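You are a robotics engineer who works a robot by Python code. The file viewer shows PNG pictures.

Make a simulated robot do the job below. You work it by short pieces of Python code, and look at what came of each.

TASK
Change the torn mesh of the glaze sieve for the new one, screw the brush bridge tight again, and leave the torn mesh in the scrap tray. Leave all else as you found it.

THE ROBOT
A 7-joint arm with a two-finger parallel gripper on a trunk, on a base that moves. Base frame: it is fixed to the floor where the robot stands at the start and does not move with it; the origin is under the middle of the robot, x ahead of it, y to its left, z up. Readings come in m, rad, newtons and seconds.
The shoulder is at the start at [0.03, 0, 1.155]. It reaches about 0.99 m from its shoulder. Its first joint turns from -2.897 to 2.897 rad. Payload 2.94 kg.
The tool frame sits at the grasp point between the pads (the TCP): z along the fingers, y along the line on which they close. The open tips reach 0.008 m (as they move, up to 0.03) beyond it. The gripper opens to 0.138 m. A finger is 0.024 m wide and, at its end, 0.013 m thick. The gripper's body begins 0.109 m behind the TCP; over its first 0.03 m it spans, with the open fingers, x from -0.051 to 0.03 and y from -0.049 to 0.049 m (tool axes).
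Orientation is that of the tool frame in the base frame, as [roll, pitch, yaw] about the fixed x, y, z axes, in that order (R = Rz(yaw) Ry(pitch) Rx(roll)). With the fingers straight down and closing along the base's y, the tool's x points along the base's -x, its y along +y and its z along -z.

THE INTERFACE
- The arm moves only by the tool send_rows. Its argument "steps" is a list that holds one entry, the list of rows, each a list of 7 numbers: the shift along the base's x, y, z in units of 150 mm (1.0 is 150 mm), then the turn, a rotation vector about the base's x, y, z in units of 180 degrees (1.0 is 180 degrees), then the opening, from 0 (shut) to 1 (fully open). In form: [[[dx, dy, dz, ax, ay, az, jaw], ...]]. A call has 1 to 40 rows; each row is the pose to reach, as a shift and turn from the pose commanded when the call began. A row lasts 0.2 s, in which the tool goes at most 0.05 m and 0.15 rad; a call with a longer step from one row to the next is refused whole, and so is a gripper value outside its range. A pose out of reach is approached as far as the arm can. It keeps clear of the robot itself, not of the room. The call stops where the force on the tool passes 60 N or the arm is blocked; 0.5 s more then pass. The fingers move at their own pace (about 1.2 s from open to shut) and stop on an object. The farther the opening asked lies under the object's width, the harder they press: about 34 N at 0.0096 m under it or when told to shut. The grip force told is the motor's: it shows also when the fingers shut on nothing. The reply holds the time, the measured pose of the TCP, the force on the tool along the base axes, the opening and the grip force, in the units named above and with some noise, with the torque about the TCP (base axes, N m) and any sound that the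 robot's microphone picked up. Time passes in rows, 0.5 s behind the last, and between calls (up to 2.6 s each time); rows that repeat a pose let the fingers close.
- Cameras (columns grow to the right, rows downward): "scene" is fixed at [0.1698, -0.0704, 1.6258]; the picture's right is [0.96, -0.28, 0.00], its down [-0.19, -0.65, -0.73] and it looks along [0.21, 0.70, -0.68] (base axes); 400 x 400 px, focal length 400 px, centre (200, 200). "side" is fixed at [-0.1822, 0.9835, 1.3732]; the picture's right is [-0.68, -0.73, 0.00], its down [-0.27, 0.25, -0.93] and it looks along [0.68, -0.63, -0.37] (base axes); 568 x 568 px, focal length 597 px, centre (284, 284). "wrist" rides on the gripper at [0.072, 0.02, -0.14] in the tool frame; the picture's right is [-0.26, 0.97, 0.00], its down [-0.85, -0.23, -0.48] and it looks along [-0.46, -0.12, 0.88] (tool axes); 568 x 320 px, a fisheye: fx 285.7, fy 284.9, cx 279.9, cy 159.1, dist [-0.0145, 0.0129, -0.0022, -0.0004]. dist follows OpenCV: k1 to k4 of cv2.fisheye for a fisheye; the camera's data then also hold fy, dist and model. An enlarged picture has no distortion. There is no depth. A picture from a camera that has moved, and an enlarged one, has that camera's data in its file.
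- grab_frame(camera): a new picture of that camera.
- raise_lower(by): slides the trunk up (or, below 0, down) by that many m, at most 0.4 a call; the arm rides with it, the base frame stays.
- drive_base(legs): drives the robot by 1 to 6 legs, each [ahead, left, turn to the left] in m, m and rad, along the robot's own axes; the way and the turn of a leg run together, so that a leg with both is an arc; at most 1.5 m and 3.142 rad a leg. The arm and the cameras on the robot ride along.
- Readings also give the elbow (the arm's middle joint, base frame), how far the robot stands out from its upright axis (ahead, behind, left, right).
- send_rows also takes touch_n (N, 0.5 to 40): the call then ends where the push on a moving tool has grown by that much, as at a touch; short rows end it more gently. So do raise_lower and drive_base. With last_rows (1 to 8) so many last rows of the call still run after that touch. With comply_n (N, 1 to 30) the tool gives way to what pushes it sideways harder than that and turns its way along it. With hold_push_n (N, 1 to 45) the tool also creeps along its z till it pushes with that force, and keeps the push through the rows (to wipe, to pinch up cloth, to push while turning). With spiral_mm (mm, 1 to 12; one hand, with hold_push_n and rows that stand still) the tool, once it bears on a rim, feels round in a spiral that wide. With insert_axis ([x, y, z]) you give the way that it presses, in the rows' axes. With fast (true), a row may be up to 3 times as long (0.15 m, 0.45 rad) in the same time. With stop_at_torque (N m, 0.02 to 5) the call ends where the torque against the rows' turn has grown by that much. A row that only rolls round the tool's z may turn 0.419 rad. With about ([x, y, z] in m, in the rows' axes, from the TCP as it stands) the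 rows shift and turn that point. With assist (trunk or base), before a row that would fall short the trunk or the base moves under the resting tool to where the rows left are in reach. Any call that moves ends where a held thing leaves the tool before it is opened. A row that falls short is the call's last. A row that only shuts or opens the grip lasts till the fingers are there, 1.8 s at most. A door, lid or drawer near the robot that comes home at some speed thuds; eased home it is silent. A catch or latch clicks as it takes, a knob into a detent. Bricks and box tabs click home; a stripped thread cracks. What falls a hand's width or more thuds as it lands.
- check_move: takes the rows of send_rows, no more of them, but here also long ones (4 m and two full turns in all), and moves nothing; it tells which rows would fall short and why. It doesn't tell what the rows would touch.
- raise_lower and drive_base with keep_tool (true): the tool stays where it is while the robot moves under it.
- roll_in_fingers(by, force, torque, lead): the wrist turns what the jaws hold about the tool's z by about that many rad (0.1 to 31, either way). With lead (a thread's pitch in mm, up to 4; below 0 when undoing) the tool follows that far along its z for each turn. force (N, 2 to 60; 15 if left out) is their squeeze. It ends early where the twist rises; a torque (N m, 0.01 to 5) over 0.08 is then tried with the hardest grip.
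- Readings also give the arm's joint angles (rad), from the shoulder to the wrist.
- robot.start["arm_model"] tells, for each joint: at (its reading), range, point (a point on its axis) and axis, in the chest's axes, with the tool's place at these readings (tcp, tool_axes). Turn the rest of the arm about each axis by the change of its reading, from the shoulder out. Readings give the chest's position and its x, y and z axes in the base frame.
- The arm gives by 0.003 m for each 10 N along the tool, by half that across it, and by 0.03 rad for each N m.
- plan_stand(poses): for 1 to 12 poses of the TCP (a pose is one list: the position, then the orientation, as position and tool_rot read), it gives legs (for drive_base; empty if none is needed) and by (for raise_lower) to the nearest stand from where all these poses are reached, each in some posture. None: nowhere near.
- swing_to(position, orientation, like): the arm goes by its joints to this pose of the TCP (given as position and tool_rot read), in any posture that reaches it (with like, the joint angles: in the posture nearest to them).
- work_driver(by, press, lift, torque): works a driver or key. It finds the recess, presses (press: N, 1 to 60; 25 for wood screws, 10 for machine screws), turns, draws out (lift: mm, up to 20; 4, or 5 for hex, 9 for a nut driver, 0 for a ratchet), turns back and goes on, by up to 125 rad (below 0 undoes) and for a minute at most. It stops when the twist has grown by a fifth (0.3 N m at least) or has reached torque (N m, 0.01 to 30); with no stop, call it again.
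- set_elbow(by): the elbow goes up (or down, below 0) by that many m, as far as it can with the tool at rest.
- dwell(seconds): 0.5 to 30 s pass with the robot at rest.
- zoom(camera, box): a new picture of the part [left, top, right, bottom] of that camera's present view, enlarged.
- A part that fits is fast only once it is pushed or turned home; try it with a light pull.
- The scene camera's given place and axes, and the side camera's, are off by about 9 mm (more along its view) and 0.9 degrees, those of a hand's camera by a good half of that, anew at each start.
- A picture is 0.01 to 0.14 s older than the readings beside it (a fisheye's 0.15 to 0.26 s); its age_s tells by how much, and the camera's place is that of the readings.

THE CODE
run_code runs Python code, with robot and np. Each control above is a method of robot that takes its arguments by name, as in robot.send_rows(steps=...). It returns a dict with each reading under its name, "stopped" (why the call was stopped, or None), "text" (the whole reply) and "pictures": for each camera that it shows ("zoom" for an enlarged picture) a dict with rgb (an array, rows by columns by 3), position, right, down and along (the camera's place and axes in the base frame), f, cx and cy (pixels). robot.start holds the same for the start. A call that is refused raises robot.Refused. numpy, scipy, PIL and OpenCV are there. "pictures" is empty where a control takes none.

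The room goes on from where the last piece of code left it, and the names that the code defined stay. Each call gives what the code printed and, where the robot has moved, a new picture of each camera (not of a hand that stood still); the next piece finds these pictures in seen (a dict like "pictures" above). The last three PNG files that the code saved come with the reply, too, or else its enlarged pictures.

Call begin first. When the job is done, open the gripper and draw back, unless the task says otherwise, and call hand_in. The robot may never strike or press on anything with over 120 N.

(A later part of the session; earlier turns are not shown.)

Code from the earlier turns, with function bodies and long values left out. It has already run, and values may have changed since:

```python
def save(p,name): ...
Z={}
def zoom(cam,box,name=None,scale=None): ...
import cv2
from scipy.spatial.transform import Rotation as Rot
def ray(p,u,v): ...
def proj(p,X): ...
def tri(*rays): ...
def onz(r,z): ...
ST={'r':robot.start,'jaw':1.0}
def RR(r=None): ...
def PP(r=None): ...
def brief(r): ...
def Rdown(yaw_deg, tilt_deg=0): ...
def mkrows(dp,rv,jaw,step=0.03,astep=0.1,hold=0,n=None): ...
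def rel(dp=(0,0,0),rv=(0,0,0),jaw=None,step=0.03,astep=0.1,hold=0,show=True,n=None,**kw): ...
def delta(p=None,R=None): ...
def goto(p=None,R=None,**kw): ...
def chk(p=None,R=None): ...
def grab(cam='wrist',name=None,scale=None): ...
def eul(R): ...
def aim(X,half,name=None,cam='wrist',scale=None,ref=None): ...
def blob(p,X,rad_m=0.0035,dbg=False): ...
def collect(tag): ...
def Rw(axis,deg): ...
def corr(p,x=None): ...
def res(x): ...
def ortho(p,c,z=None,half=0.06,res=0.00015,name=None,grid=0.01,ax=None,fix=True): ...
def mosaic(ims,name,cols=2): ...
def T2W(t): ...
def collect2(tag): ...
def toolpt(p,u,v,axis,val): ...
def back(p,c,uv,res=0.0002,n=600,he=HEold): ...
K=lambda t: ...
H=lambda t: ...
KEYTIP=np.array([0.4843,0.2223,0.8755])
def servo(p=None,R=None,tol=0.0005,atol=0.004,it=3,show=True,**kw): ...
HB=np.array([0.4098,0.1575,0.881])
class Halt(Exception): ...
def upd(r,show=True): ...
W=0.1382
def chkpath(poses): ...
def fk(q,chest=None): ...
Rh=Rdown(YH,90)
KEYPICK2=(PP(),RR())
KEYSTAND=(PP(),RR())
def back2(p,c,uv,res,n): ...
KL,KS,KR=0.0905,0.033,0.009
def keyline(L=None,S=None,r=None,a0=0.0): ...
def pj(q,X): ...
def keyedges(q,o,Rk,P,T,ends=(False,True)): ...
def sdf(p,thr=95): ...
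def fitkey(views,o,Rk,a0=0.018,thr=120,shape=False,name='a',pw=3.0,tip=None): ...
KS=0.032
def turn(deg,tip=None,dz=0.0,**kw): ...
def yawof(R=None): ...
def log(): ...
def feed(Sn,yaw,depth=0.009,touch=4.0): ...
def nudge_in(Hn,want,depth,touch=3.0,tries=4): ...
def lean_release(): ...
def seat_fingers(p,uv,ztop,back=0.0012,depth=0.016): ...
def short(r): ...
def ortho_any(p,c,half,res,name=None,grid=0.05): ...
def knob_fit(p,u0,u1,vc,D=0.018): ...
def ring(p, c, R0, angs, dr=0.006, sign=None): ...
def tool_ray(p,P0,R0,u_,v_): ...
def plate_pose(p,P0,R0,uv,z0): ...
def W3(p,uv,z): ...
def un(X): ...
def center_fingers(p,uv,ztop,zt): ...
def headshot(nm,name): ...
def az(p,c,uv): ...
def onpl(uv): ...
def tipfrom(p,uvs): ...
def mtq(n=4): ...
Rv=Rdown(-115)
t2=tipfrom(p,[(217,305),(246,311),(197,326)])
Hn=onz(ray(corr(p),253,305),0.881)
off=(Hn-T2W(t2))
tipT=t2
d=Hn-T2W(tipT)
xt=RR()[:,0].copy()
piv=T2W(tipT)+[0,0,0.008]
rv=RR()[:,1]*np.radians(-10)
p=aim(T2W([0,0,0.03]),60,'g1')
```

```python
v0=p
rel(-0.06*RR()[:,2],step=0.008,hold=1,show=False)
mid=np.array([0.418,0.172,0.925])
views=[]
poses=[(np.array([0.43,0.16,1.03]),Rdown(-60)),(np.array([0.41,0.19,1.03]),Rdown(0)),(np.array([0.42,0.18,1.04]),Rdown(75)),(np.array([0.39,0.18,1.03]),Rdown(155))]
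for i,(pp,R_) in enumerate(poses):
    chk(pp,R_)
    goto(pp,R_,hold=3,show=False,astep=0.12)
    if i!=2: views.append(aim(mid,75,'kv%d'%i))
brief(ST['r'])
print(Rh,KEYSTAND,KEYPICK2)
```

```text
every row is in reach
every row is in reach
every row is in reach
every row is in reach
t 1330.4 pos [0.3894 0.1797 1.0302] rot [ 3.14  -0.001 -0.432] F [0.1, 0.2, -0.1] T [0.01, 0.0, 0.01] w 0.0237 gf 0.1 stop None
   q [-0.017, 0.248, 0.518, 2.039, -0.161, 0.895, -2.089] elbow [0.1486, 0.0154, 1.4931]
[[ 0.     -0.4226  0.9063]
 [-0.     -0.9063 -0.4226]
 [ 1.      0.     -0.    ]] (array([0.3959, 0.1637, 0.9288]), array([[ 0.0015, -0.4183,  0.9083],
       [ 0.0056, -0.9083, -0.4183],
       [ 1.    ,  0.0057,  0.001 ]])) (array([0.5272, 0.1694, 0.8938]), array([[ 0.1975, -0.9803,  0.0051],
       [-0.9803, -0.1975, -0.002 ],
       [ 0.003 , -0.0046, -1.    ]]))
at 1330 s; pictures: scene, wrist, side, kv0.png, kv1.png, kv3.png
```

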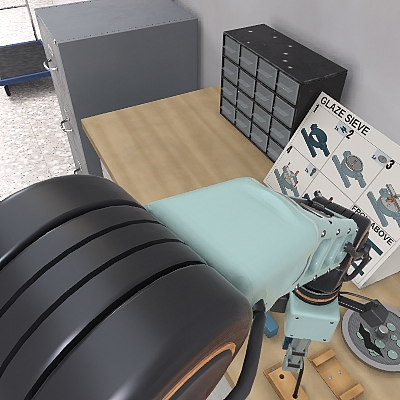

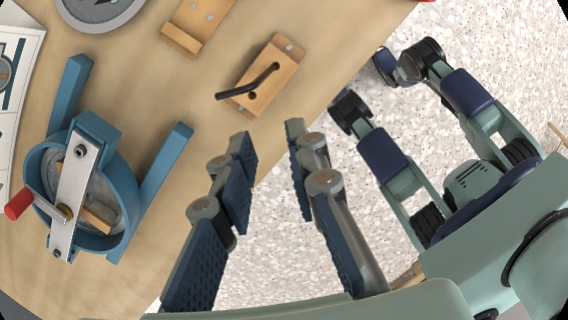

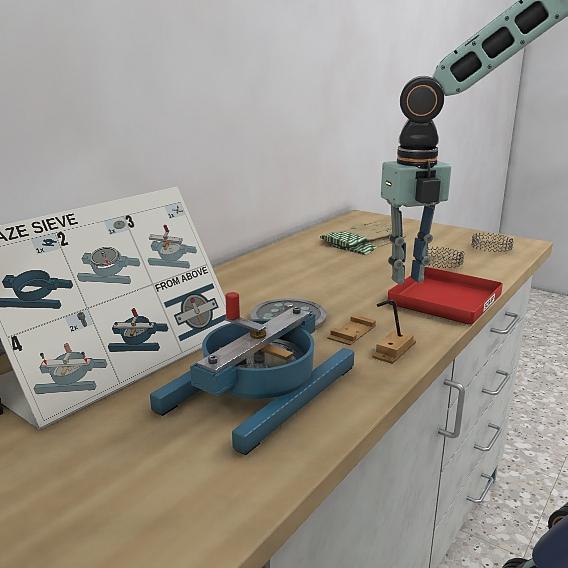

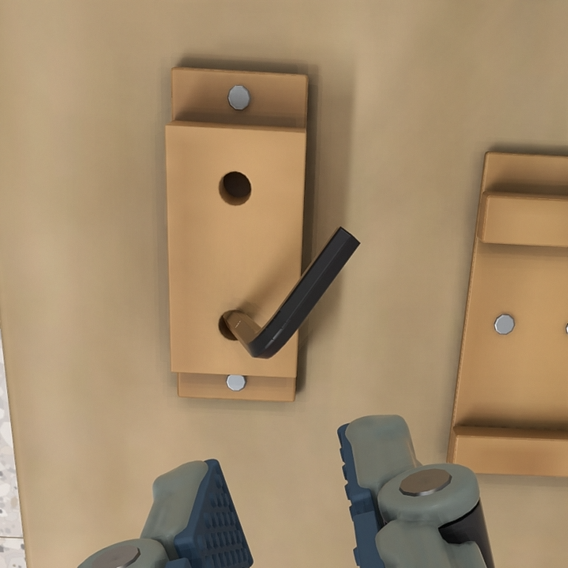

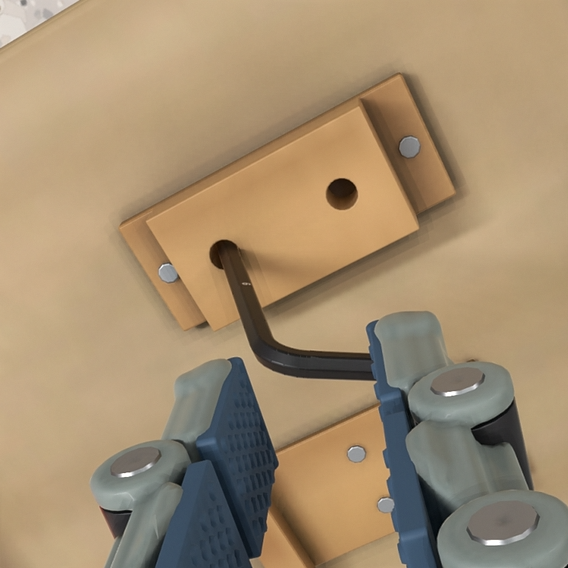

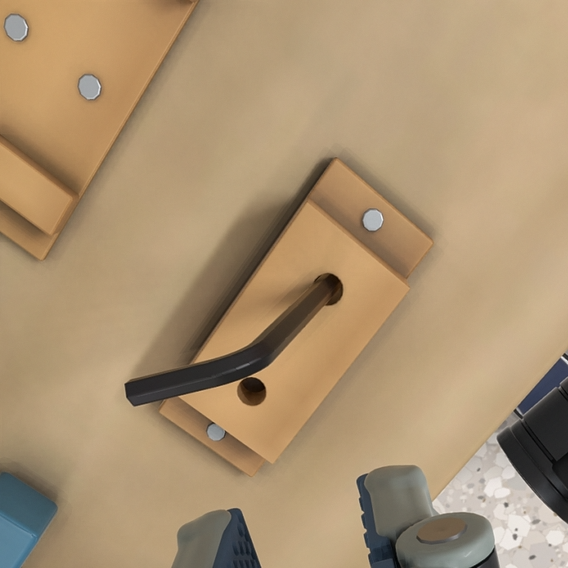

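```python
hs=[onz(ray(corr(v),*uv),0.881) for v,uv in zip(views,[(235,324),(224,254),(329,289)])]; print(hs)
Hm=np.mean(hs,0)
print('end',tri(ray(corr(views[0]),350,236),ray(corr(views[2]),129,394),ray(corr(v0),158,110)))
ax=np.array([0.093,0.196,0.976]); ax/=np.linalg.norm(ax)
s=np.array([0.42,0.906,0]); s-=ax*(s@ax); s/=np.linalg.norm(s)
R0=np.c_[ax,s,np.cross(ax,s)]
tp=Hm+np.array([-0.42*0.0015,-0.906*0.0015,-0.015])
ko4,kR4=fitkey([views[2]],tp,R0,a0=0.035,thr=120,name='fit',pw=10.0,tip=tp)
print(ko4,kR4, 'corner',ko4+KL*kR4[:,0],'end',ko4+KL*kR4[:,0]+KS*kR4[:,1])
for v in [views[0],views[1],v0]:
    im=v['rgb'].copy(); P,T=keyline(a0=0.015)
    for e in keyedges(corr(v),ko4,kR4,P,T): cv2.circle(im,(int(round(e[0])),int(round(e[1]))),1,(0,255,0),-1)
    v['ov']=im
mosaic([views[0]['ov'],views[1]['ov'],v0['ov']],'ov',cols=3)
```

```text
[array([0.4097, 0.159 , 0.881 ]), array([0.41  , 0.1575, 0.881 ]), array([0.4111, 0.1567, 0.881 ])]
end (array([0.4319, 0.2042, 0.9465]), [0.0007616186158749815, 0.0007749468378123676, 1.6250904474392137e-05])
rms 0.2631040019354934 shape [ 0. -0.] view offs [[ 0.1486  0.1554 -0.0359]]
[0.4102 0.157  0.8659] [[ 0.1042  0.3919 -0.9141]
 [ 0.1946  0.8933  0.4051]
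 [ 0.9753 -0.2201  0.0168]] corner [0.4196 0.1746 0.9541] end [0.4322 0.2032 0.9471]
at 1330 s; pictures: fit.png, ov.png
```

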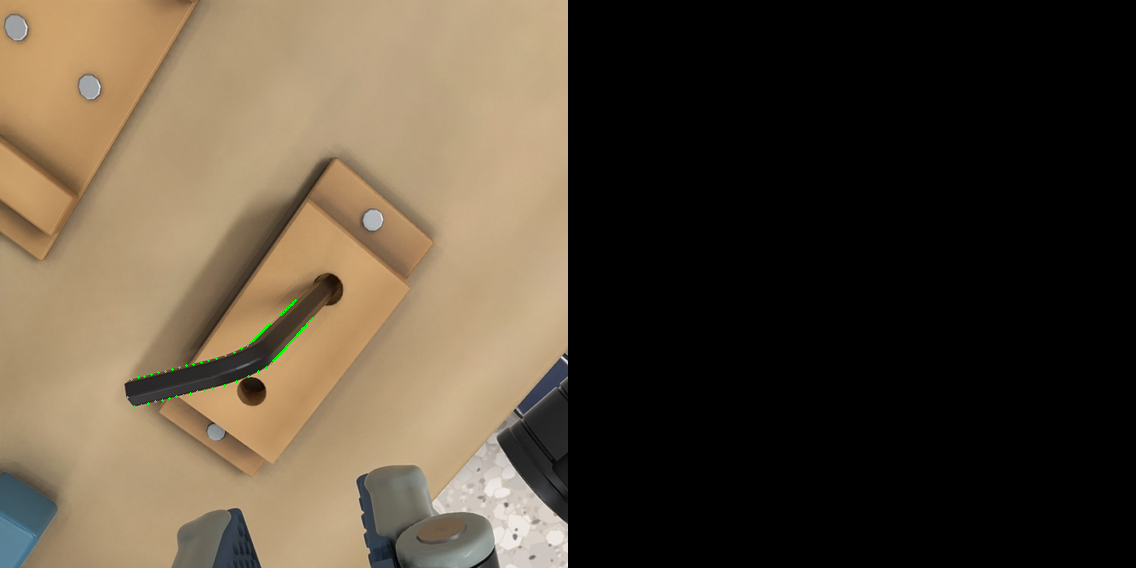

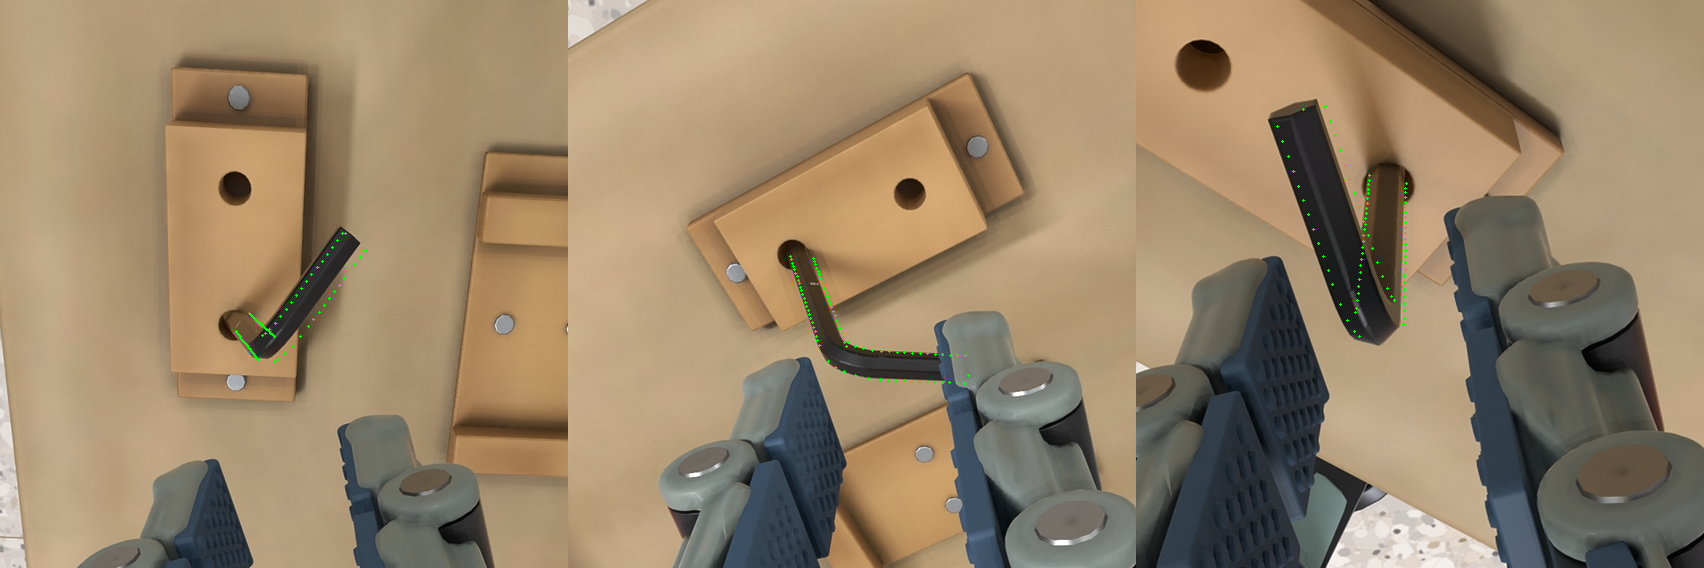

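```python
xt=kR4[:,0]; yt=-kR4[:,1]; Rl=np.c_[xt,yt,np.cross(xt,yt)]
tipL=np.array([-0.0645,0.001,0.018])
Pl=ko4-Rl@tipL; print(Pl,Rl)
back=Pl-0.05*Rl[:,2]
path=[(np.array([0.36,0.195,1.03]),Rdown(155,45)),(back+[0,0,0.06],Rl),(back,Rl),(Pl,Rl),(Pl+[0,0,0.05],Rdown(155,90))]
chkpath(path)
```

```text
[0.4009 0.1777 0.9289] [[ 0.1042 -0.3919  0.9141]
 [ 0.1946 -0.8933 -0.4051]
 [ 0.9753  0.2201 -0.0168]]
9 every row is in reach
at 1330 s; pictures: scene, wrist, side
```

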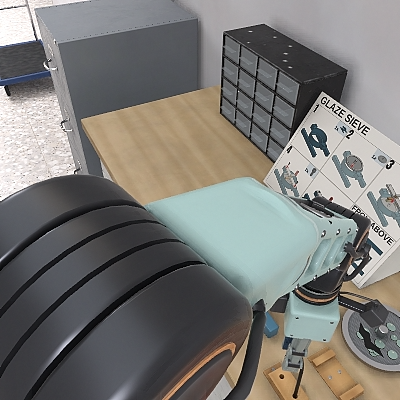

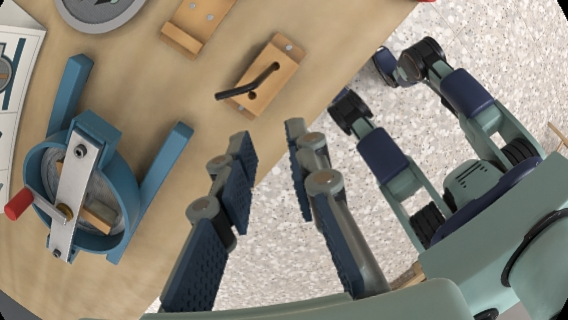

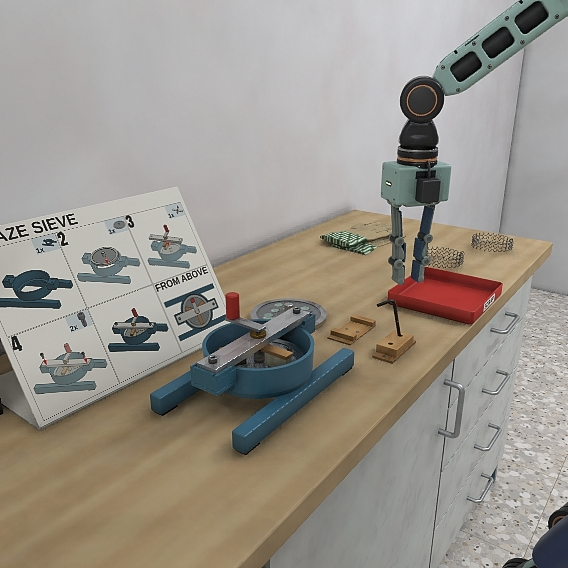

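```python
goto(*path[0],jaw=0.026/W,astep=0.08,show=False)
goto(*path[1],astep=0.08,hold=1,show=False)
goto(*path[2],step=0.006,touch_n=5,hold=2)
p=aim(ko4+0.055*kR4[:,0],75,'g1'); ks=zoom('side',[350,270,490,410],'g2')
```

```text
t 1338.4 pos [0.3548 0.1981 0.9291] rot [ 1.641 -1.344  1.086] F [-0.4, -1.1, -0.6] T [0.01, 0.01, 0.01] w 0.0255 gf 0.0 stop None
   q [-1.162, 1.117, 0.166, 2.182, -1.475, 1.691, -0.063] elbow [0.1604, 0.3089, 1.285]
at 1338 s; pictures: scene, wrist, side, g1.png, g2.png
```

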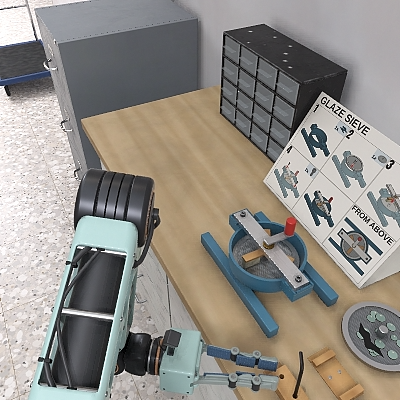

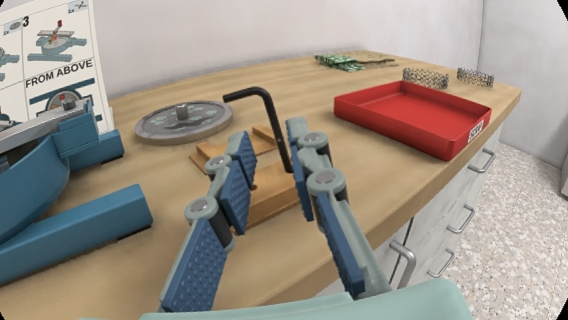

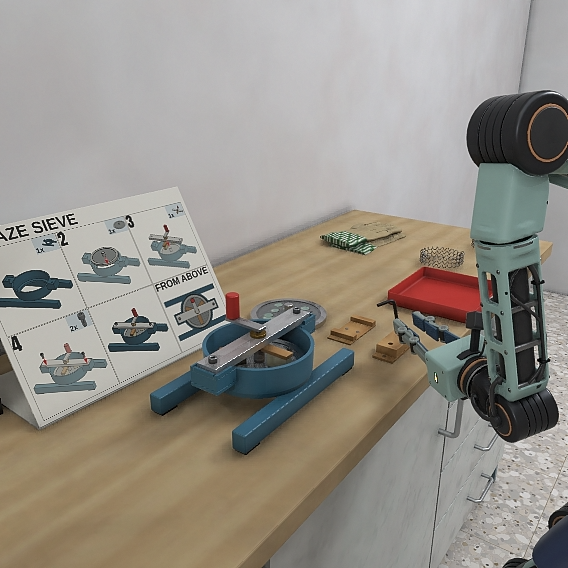

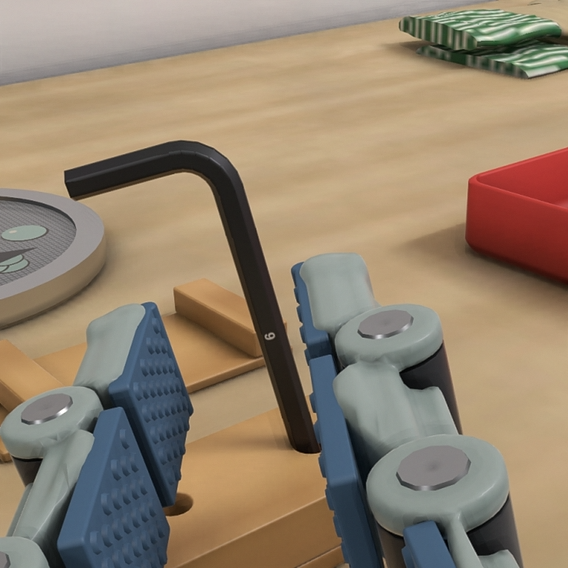

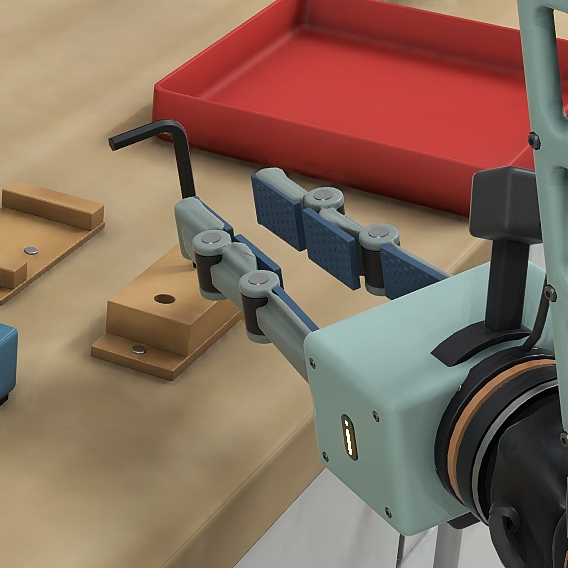

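```python
zk=(RR().T@(ko4+0.05*kR4[:,0]-PP()))[2]; print(zk)
for uv in [(231,207),(268,336),(301,438),(70,184),(185,157)]: print(uv,toolpt(p,*uv,2,zk)*1000)
goto(Pl-0.02*Rl[:,2],Rl,step=0.003,touch_n=3,hold=1,show=False); log()
goto(Pl,Rl,step=0.002,touch_n=3,hold=2)
p=aim(ko4+0.055*kR4[:,0],75,'g1'); ks=zoom('side',[350,270,490,410],'g2')
```

```text
0.06835060370221911
(231, 207) [16.4501  3.061  68.3506]
(268, 336) [-15.4947   2.7681  68.3506]
(301, 438) [-44.2245   3.3948  68.3506]
(70, 184) [ 30.4639 -28.9387  68.3506]
(185, 157) [29.54   -3.3307 68.3506]
yaw -118.0 z 0.9312 F [-0.3, -0.1, -0.5] Ttip [-0.03 -0.06  0.01] w 0.0255 gf 0.0 
t 1343.8 pos [0.401  0.1775 0.927 ] rot [ 1.647 -1.352  1.079] F [0.6, 0.0, 0.4] T [0.02, 0.02, -0.02] w 0.0255 gf 0.0 stop None
   q [-1.091, 1.115, 0.08, 2.187, -1.595, 1.63, -0.059] elbow [0.1888, 0.2972, 1.2856]
at 1344 s; pictures: scene, wrist, side, g1.png, g2.png
```

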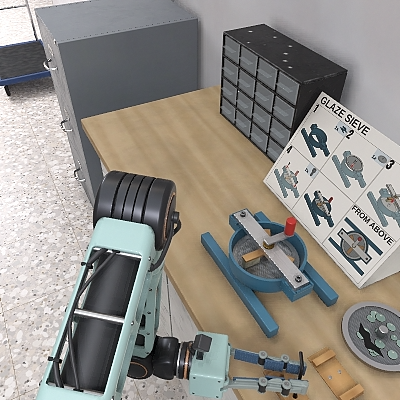

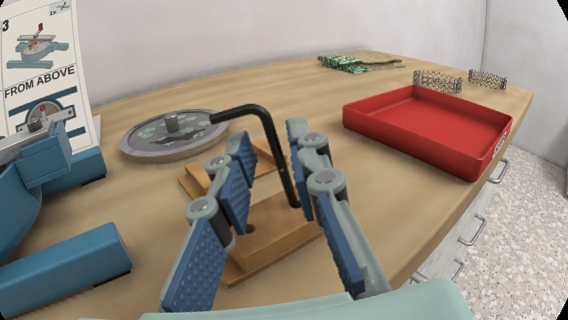

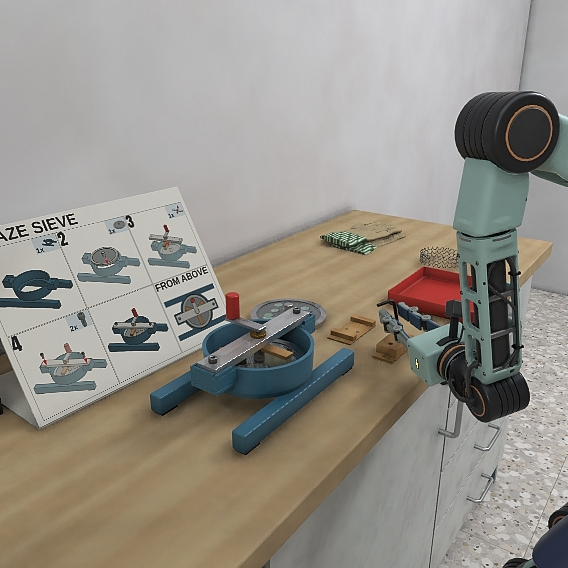

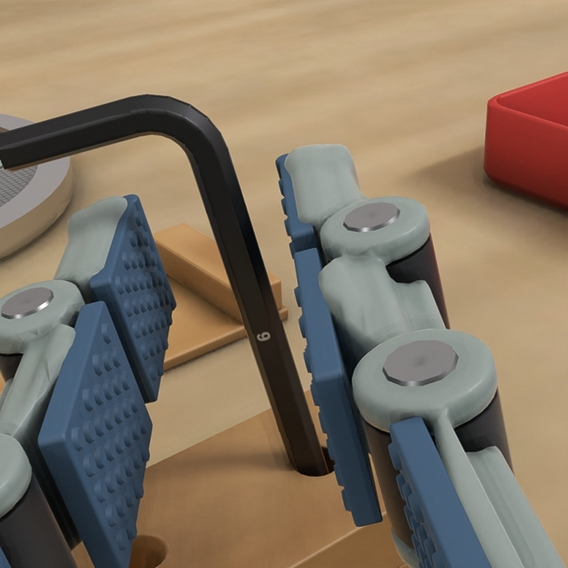

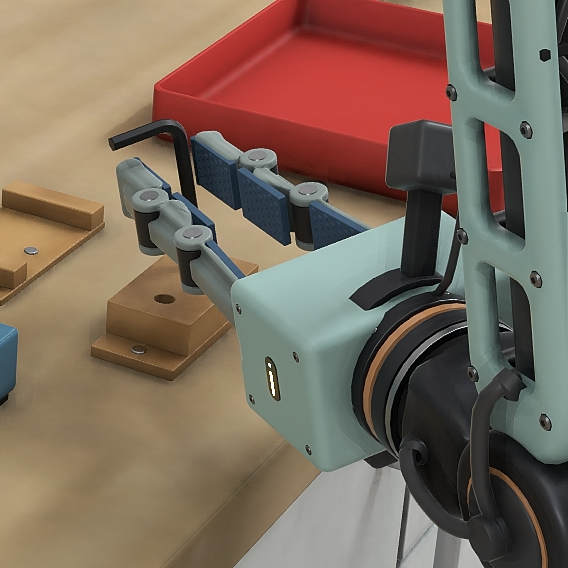

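```python
zk=(RR().T@(ko4+0.05*kR4[:,0]-PP()))[2]; print(zk)
pts=np.array([toolpt(p,*uv,2,zk) for uv in [(213,170),(263,337),(308,460)]]); print(pts*1000)
# width of the key as a depth cue
for a_,b_ in [((217,243),(257,236))]:
    print('width',np.linalg.norm(toolpt(p,*a_,2,zk)-toolpt(p,*b_,2,zk))*1000)
dy=pts[:2,1].mean()-0.001
rel(RR()[:,1]*dy+RR()[:,0]*0.001,hold=2,show=False)
rel(jaw=0.012/W,hold=3,show=False); brief(ST['r'])
p=aim(ko4+0.055*kR4[:,0],75,'g1')
```

```text
0.01775261161324946
[[ 18.2539   2.52    17.7526]
 [-15.7491   2.313   17.7526]
 [-45.4651   3.6958  17.7526]]
width 7.148753369908181
t 1345.7 pos [0.4014 0.1773 0.9277] rot [ 1.647 -1.352  1.079] F [0.3, 0.1, 0.0] T [-0.01, 0.0, 0.03] w 0.0116 gf 0.0 stop None
   q [-1.091, 1.114, 0.08, 2.192, -1.595, 1.63, -0.058] elbow [0.1897, 0.2975, 1.2827]
at 1346 s; pictures: scene, wrist, side, g1.png
```

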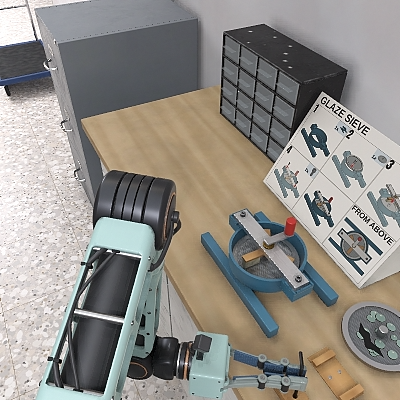

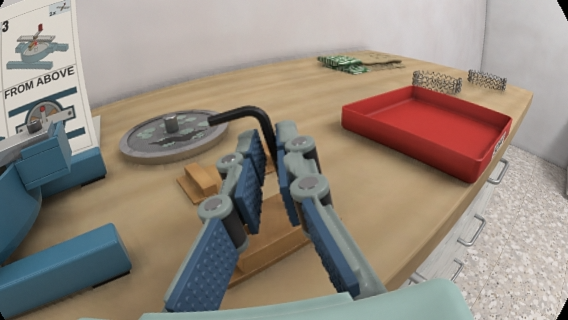

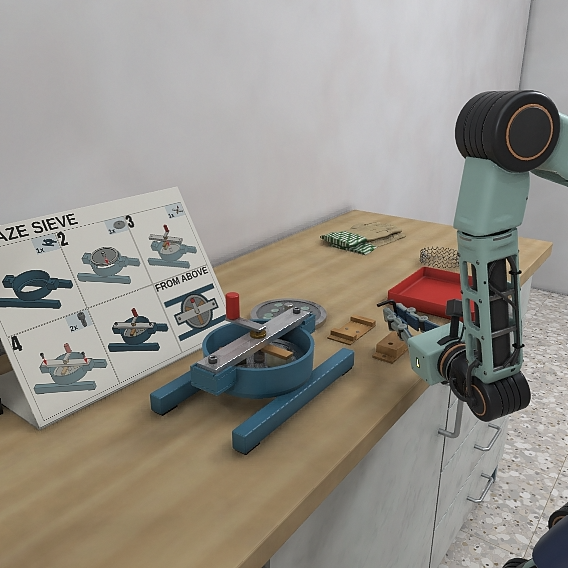

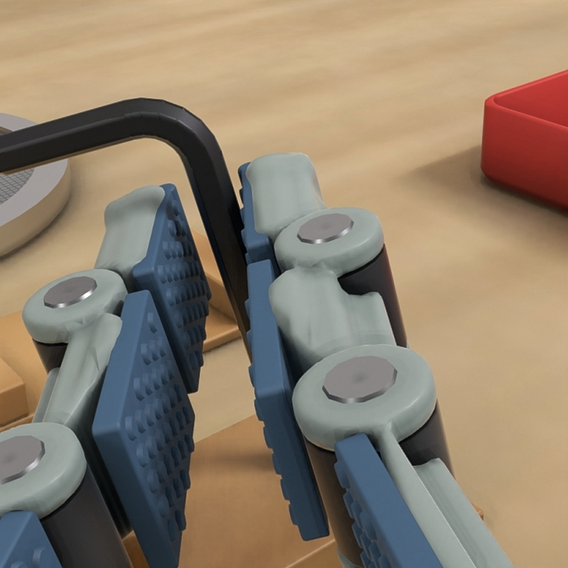

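```python
rel(RR()[:,1]*0.0022,hold=2,show=False); brief(ST['r'])
rel(jaw=0.0,hold=5,show=False); brief(ST['r'])
p=aim(ko4+0.055*kR4[:,0],75,'g1'); ks=zoom('side',[365,280,445,360],'g2')
```

```text
t 1346.4 pos [0.4013 0.1735 0.9265] rot [ 1.647 -1.352  1.079] F [0.5, 0.0, -0.3] T [0.03, 0.0, -0.01] w 0.0116 gf 0.0 stop None
   q [-1.091, 1.114, 0.08, 2.201, -1.595, 1.63, -0.049] elbow [0.1875, 0.2985, 1.284]
t 1348.2 pos [0.4013 0.1737 0.9265] rot [ 1.649 -1.352  1.077] F [0.9, 0.3, 0.4] T [0.04, 0.0, 0.03] w 0.0072 gf 33.9 stop None
   q [-1.091, 1.114, 0.08, 2.201, -1.595, 1.63, -0.049] elbow [0.1875, 0.2985, 1.284]
at 1348 s; pictures: scene, wrist, side, g1.png, g2.png
```

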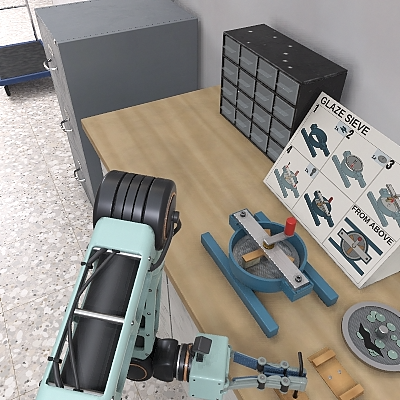

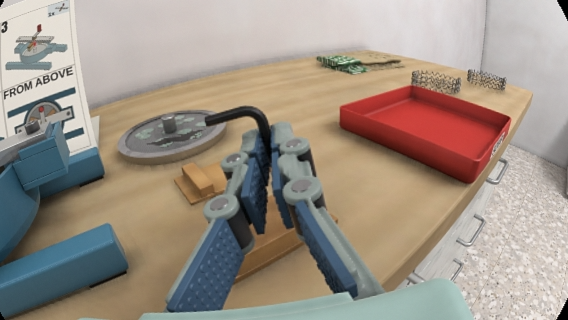

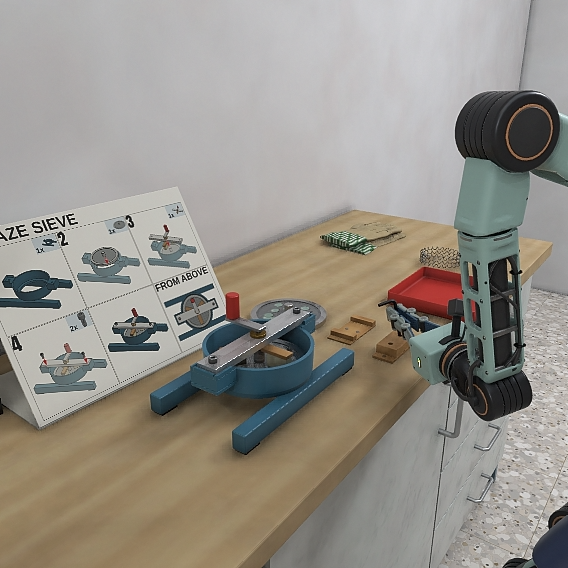

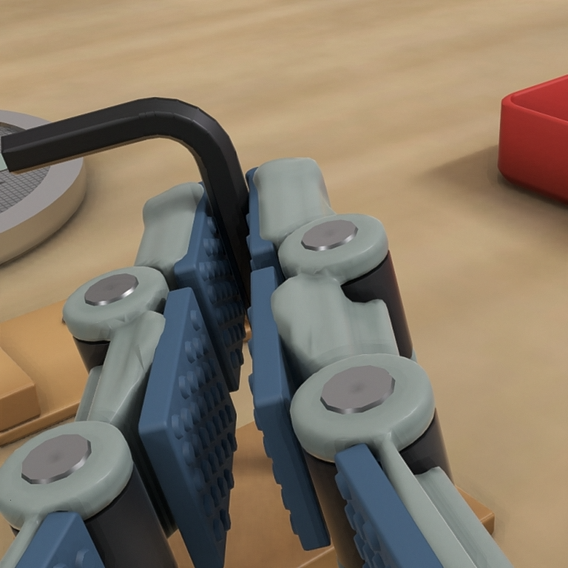

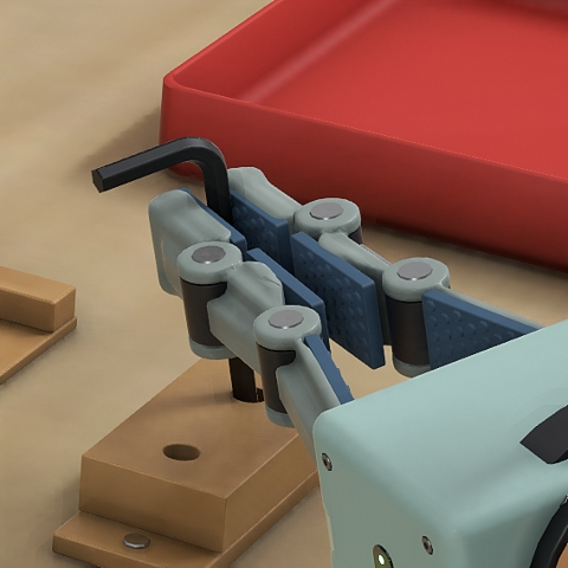

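```python
tipT=np.array([-0.062,0.001,0.018])
piv=T2W(tipT+[0.008,0,0])
Rl2=Rdown(156,90)
rv=Rot.from_matrix(Rl2@RR().T).as_rotvec(); print(np.degrees(rv))
rel([0,0,0.002],rv,astep=0.025,hold=1,about=list(map(float,piv-PP())),show=False); brief(ST['r'])
rel([0,0,0.026],step=0.002,hold=2,touch_n=6,show=False); brief(ST['r'])
p=aim(T2W([0,0,0.018]),75,'g1'); ks=zoom('side',[355,260,455,360],'g2')
Rr=Rdown(101.7); Pr=KEYTIP-Rr@tipT; print(Pr)
path=[(np.array([0.42,0.165,0.975]),Rdown(150,60)),(np.array([0.46,0.165,0.965]),Rdown(135,25)),(Pr+[0,0,0.05],Rr),(Pr,Rr)]
chkpath(path)
```

```text
[11.0288 -5.9599 -0.1875]
t 1350.3 pos [0.3959 0.1652 0.9312] rot [ 3.027 -1.562 -0.307] F [0.0, -0.4, 0.1] T [0.01, 0.01, 0.0] w 0.0072 gf 33.8 stop None
   q [-1.094, 1.112, 0.079, 2.232, -1.587, 1.639, 0.199] elbow [0.1848, 0.2977, 1.2842]
t 1353.5 pos [0.3944 0.1642 0.9585] rot [ 2.849 -1.562 -0.126] F [-0.3, 0.8, -0.5] T [-0.01, -0.04, 0.01] w 0.0072 gf 33.6 stop None
   q [-1.093, 1.03, 0.082, 2.281, -1.583, 1.635, 0.166] elbow [0.1776, 0.2852, 1.3105]
[0.4979 0.1618 0.8935]
9 every row is in reach
at 1354 s; pictures: scene, wrist, side, g1.png, g2.png
```

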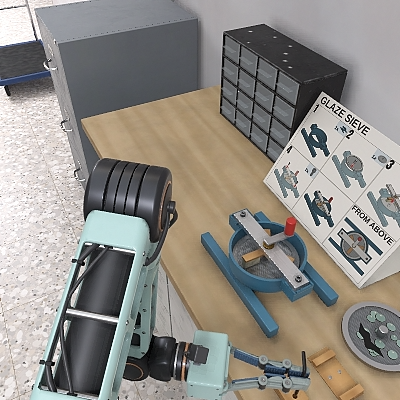

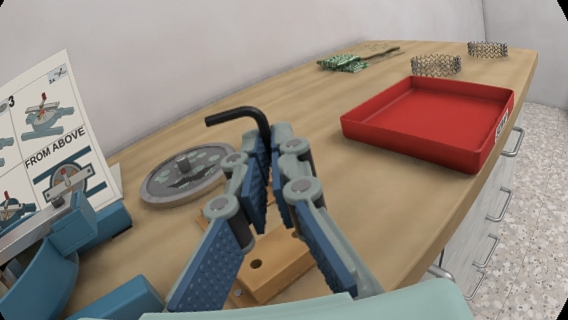

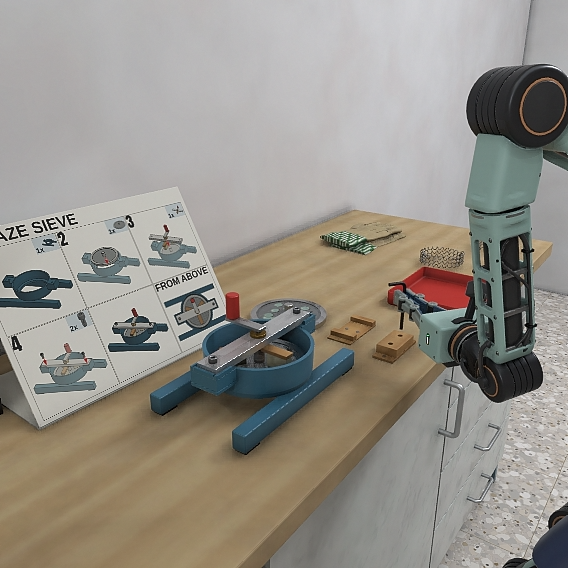

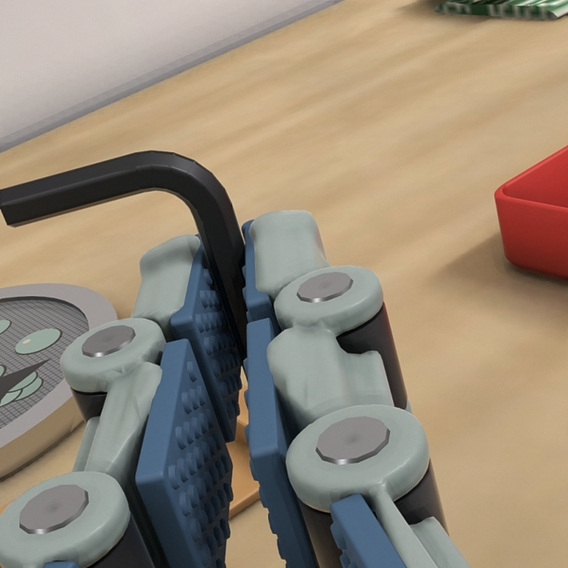

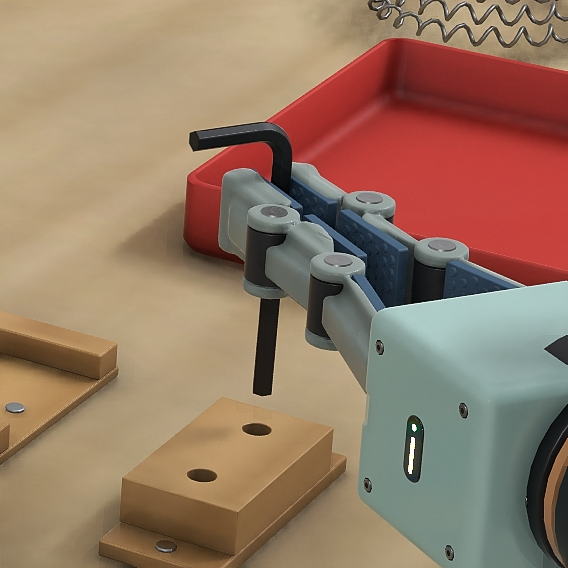

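```python
for pp,R_ in path[:3]:
    goto(pp,R_,step=0.006,astep=0.04,show=False); print(ST['r']['width'],ST['r']['grip_force'],ST['r']['stopped'])
rel(hold=2)
p=aim(T2W([0,0,0.04]),110,'g1'); ks=zoom('side',[315,265,405,355],'g2')
```

```text
0.0072 33.5 None
0.0072 33.4 None
0.0072 33.5 None
t 1365.3 pos [0.4989 0.1607 0.9423] rot [-3.137 -0.008 -1.368] F [-0.5, 1.1, 0.0] T [0.0, 0.01, -0.01] w 0.0072 gf 33.6 stop None
   q [-0.028, 0.607, 0.417, 1.787, -0.333, 0.815, -1.169] elbow [0.2601, 0.0181, 1.4319]
at 1365 s; pictures: scene, wrist, side, g1.png, g2.png
```

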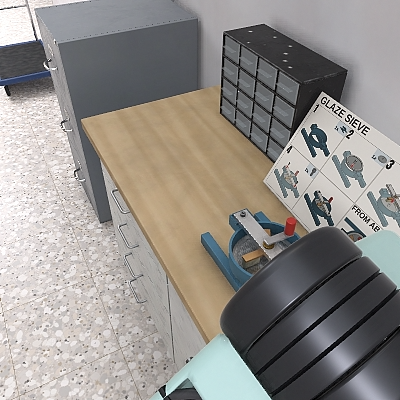

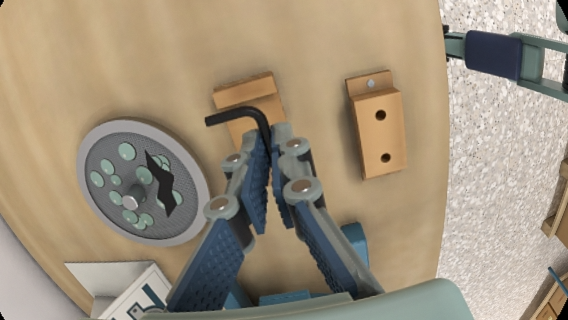

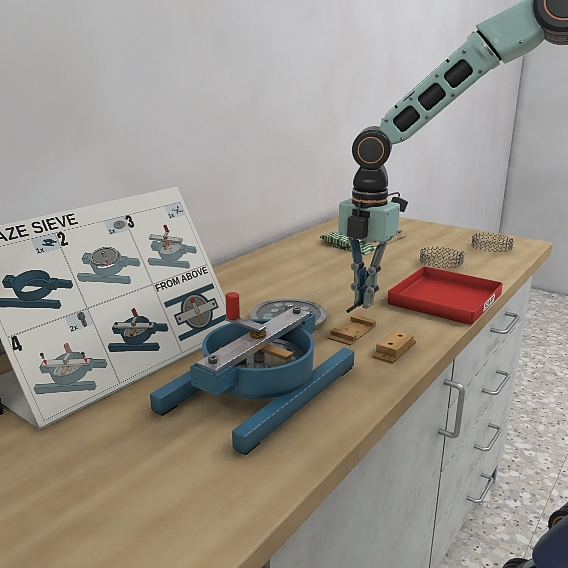

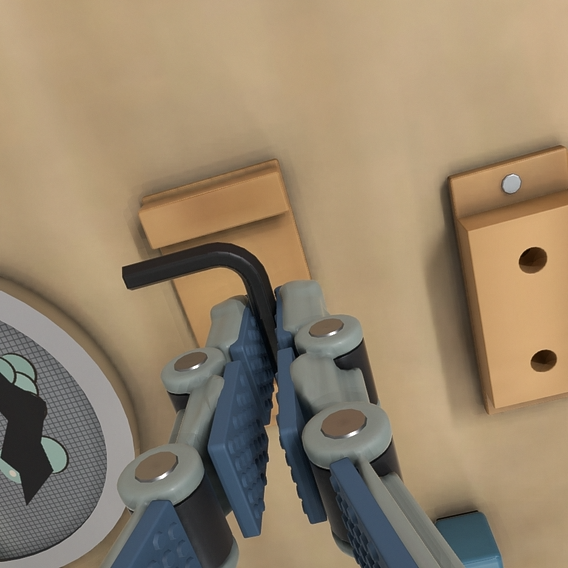

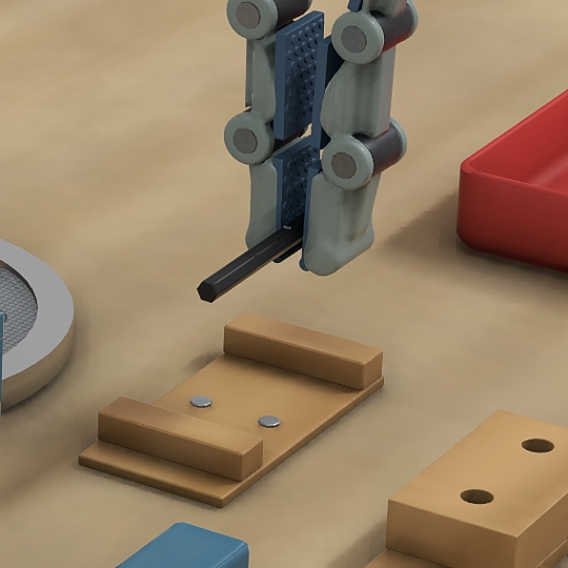

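```python
kdv=np.array([-0.203,0.979,0]); knv=np.array([0.979,0.203,0])
def rc(X): d=X-KEYTIP; return np.round([d@-kdv*1000,d@knv*1000,X[2]*1000],1)
for uv in [(143,207),(277,168),(288,211),(155,248)]: print('support',rc(onz(ray(corr(p),*uv),0.8725)))
for uv in [(126,277),(200,258),(262,300)]:
    t=toolpt(p,*uv,2,0.018); print('key',t*1000,rc(T2W(t)))
# side view of supports, shifted by the hole offset
def sideon(uv,z):
    o,d=ray(ks,*uv); o=o+off_s; return o+d*(z-o[2])/d[2]
o,d=ray(ks,537,445); off_s=Hm-(o+d*((0.881-o[2])/d[2])); print(off_s)
for uv in [(99,414),(121,398),(262,437),(243,454),(224,325),(243,312),(382,350),(363,364)]: print('side sup',rc(sideon(uv,0.8725)))
for uv in [(201,402),(268,421)]: print('screw',rc(sideon(uv,0.862)))
print('tip',rc(sideon((206,291),PP()[2]-0.018)))
print(rc(PP()))
```

```text
support [ 99.4  36.1 872.5]
support [ 99.8 -11.1 872.5]
support [ 85.2 -10.8 872.5]
support [ 84.9  37.4 872.5]
key [ 29.0173 -30.5177  18.    ] [ 92.5  32.3 924.7]
key [28.8223 -9.5033 18.    ] [ 92.2  11.3 924.6]
key [12.8522  3.     18.    ] [ 76.3  -1.1 924.4]
[ 0.0117  0.0049 -0.    ]
side sup [  6.7  38.4 872.5]
side sup [ 20.1  38.8 872.5]
side sup [ 21.5  -9.4 872.5]
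side sup [  8.3 -10.4 872.5]
side sup [ 85.2  39.6 872.5]
side sup [ 97.5  39.6 872.5]
side sup [ 97.5 -10.1 872.5]
side sup [ 84.8 -10.1 872.5]
screw [ 51.  28. 862.]
screw [ 51.3   4.5 862. ]
tip [  2.8   1.4 924.3]
[ 63.3   1.8 942.3]
at 1365 s; pictures: none, as the robot has not moved
```

```python
goto([PP()[0]-0.0005,PP()[1]+0.0005,0.902],Rr,step=0.004,touch_n=3,hold=1,show=False); brief(ST['r'])
rel([0,0,-0.011],step=0.0005,touch_n=2.0,show=False); brief(ST['r'])
p=aim(T2W([0,0,0.02]),90,'g1'); ks=zoom('side',[320,295,385,360],'g2')
```

```text
t 1368.1 pos [0.4971 0.1625 0.9025] rot [ 3.136 -0.004 -1.368] F [0.0, -0.9, -0.3] T [0.01, 0.02, -0.01] w 0.0072 gf 33.5 stop None
   q [-0.051, 0.684, 0.387, 1.794, -0.367, 0.742, -1.145] elbow [0.2815, 0.0218, 1.411]
t 1373.1 pos [0.4968 0.1618 0.8945] rot [ 3.135 -0.001 -1.368] F [-0.2, -0.5, 0.1] T [0.03, 0.03, 0.03] w 0.0072 gf 33.6 stop stopped in row 22: the force on the tool changed by as much as was asked; the commanded pose now lies on the row's line, as far along as the tool got
   q [-0.054, 0.702, 0.382, 1.792, -0.374, 0.726, -1.141] elbow [0.2843, 0.022, 1.4086]
at 1373 s; pictures: scene, wrist, side, g1.png, g2.png
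```

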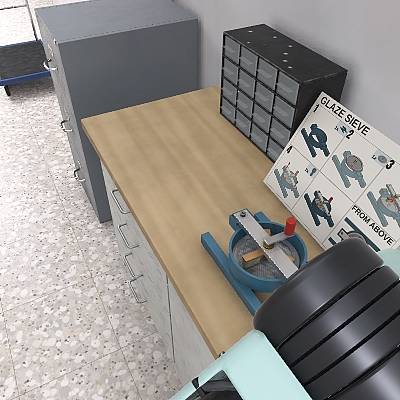

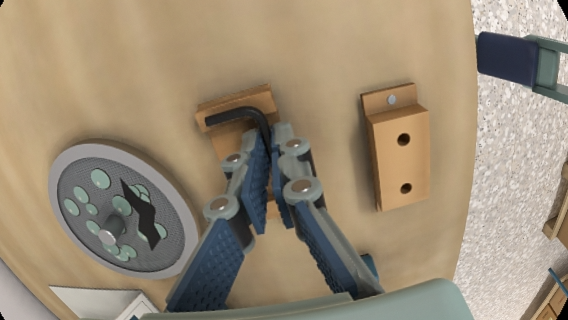

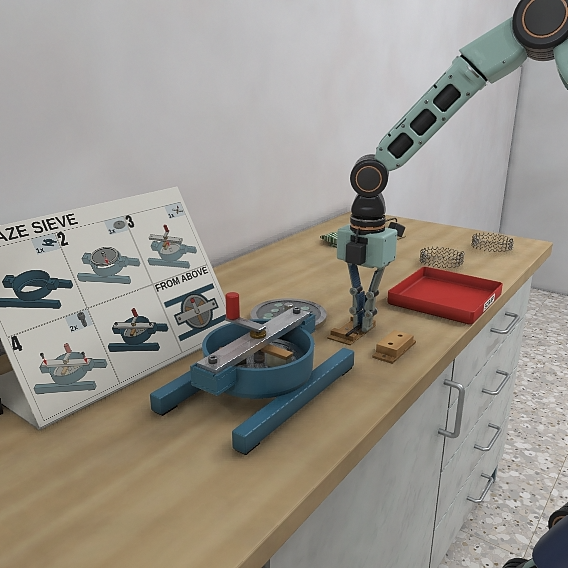

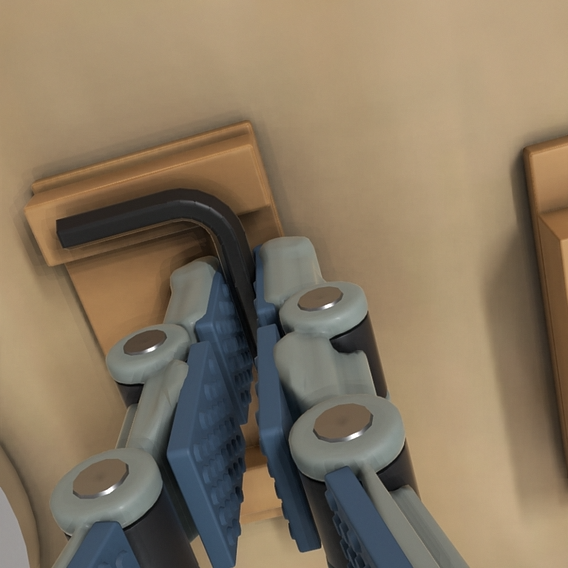

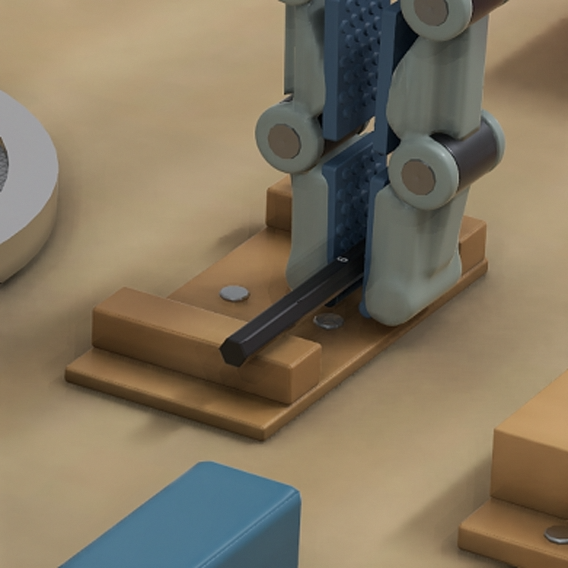

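```python
for w in [0.011,0.016,0.024]: rel(jaw=w/W,hold=2,show=False)
rel([0,0,0.03],step=0.003,show=False)
rel([0,0,0.06],step=0.015,hold=2)
p=aim(KEYTIP-kdv*0.05+knv*0.012,70,'g1'); ks=zoom('side',[320,295,385,360],'g2')
print([k for k in Z.keys()][:200])
```

```text
t 1379.7 pos [0.4968 0.162  0.9842] rot [ 3.136 -0.001 -1.368] F [0.4, -1.6, 0.2] T [-0.01, 0.01, -0.03] w 0.024 gf 0.1 stop None
   q [-0.002, 0.548, 0.45, 1.752, -0.291, 0.915, -1.204] elbow [0.2456, 0.0083, 1.4447]
['a', 'b', 'c', 'w1', 'w1z', 'w1b', 'tray', 'k1', 'h1', 'c_v0_k', 'c_v0_h', 'c_v1_k', 'c_v1_h', 'c_v2_k', 'c_v2_h', 'c_v3_k', 'c_v3_h', 'c_v4_k', 'c_v4_h', 'c_v5_k', 'c_v5_h', 'c_v5b_k', 'c_v5b_h', 'c_t0_k', 'c_t0_h', 'c_t1_k', 'c_t1_h', 'c_t2_k', 'c_t2_h', 'c_t3_k', 'c_t3_h', 'c_t4_k', 'c_t4_h', 'f0', 'f1', 'tb_w', 'tb_s', 'tt_s', 'k2', 'k3', 'ks0', 'ks1', 'ks_s', 'ks2', 'sB10', 'sB100', 'sB-80', 'sA-80', 'sA10', 'sA100', 'ks3', 'ks4', 'kg0', 'kg1', 'kh0', 'kh0s', 'sa', 'mapL', 'br0', 's_ref', 'br_w0', 'br_w1', 'br_w2', 'm1', 'm2', 's_mesh0', 'mapR', 'm_w0', 'n_w0', 'n_w1', 'n_w2', 's_mesh1', 'bp', 'br_w3', 'br_w4', 'bh', 's_back', 'hb.png', 'ha.png', 'wA', 'ha', 'sockA', 'sockB', 'keyside', 'kv0', 'kv1', 'kv2', 'g1', 'g2', 'tip0', 'tip1', 'tip2', 'hb', 'kv3']
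at 1380 s; pictures: scene, wrist, side, g1.png, g2.png
```

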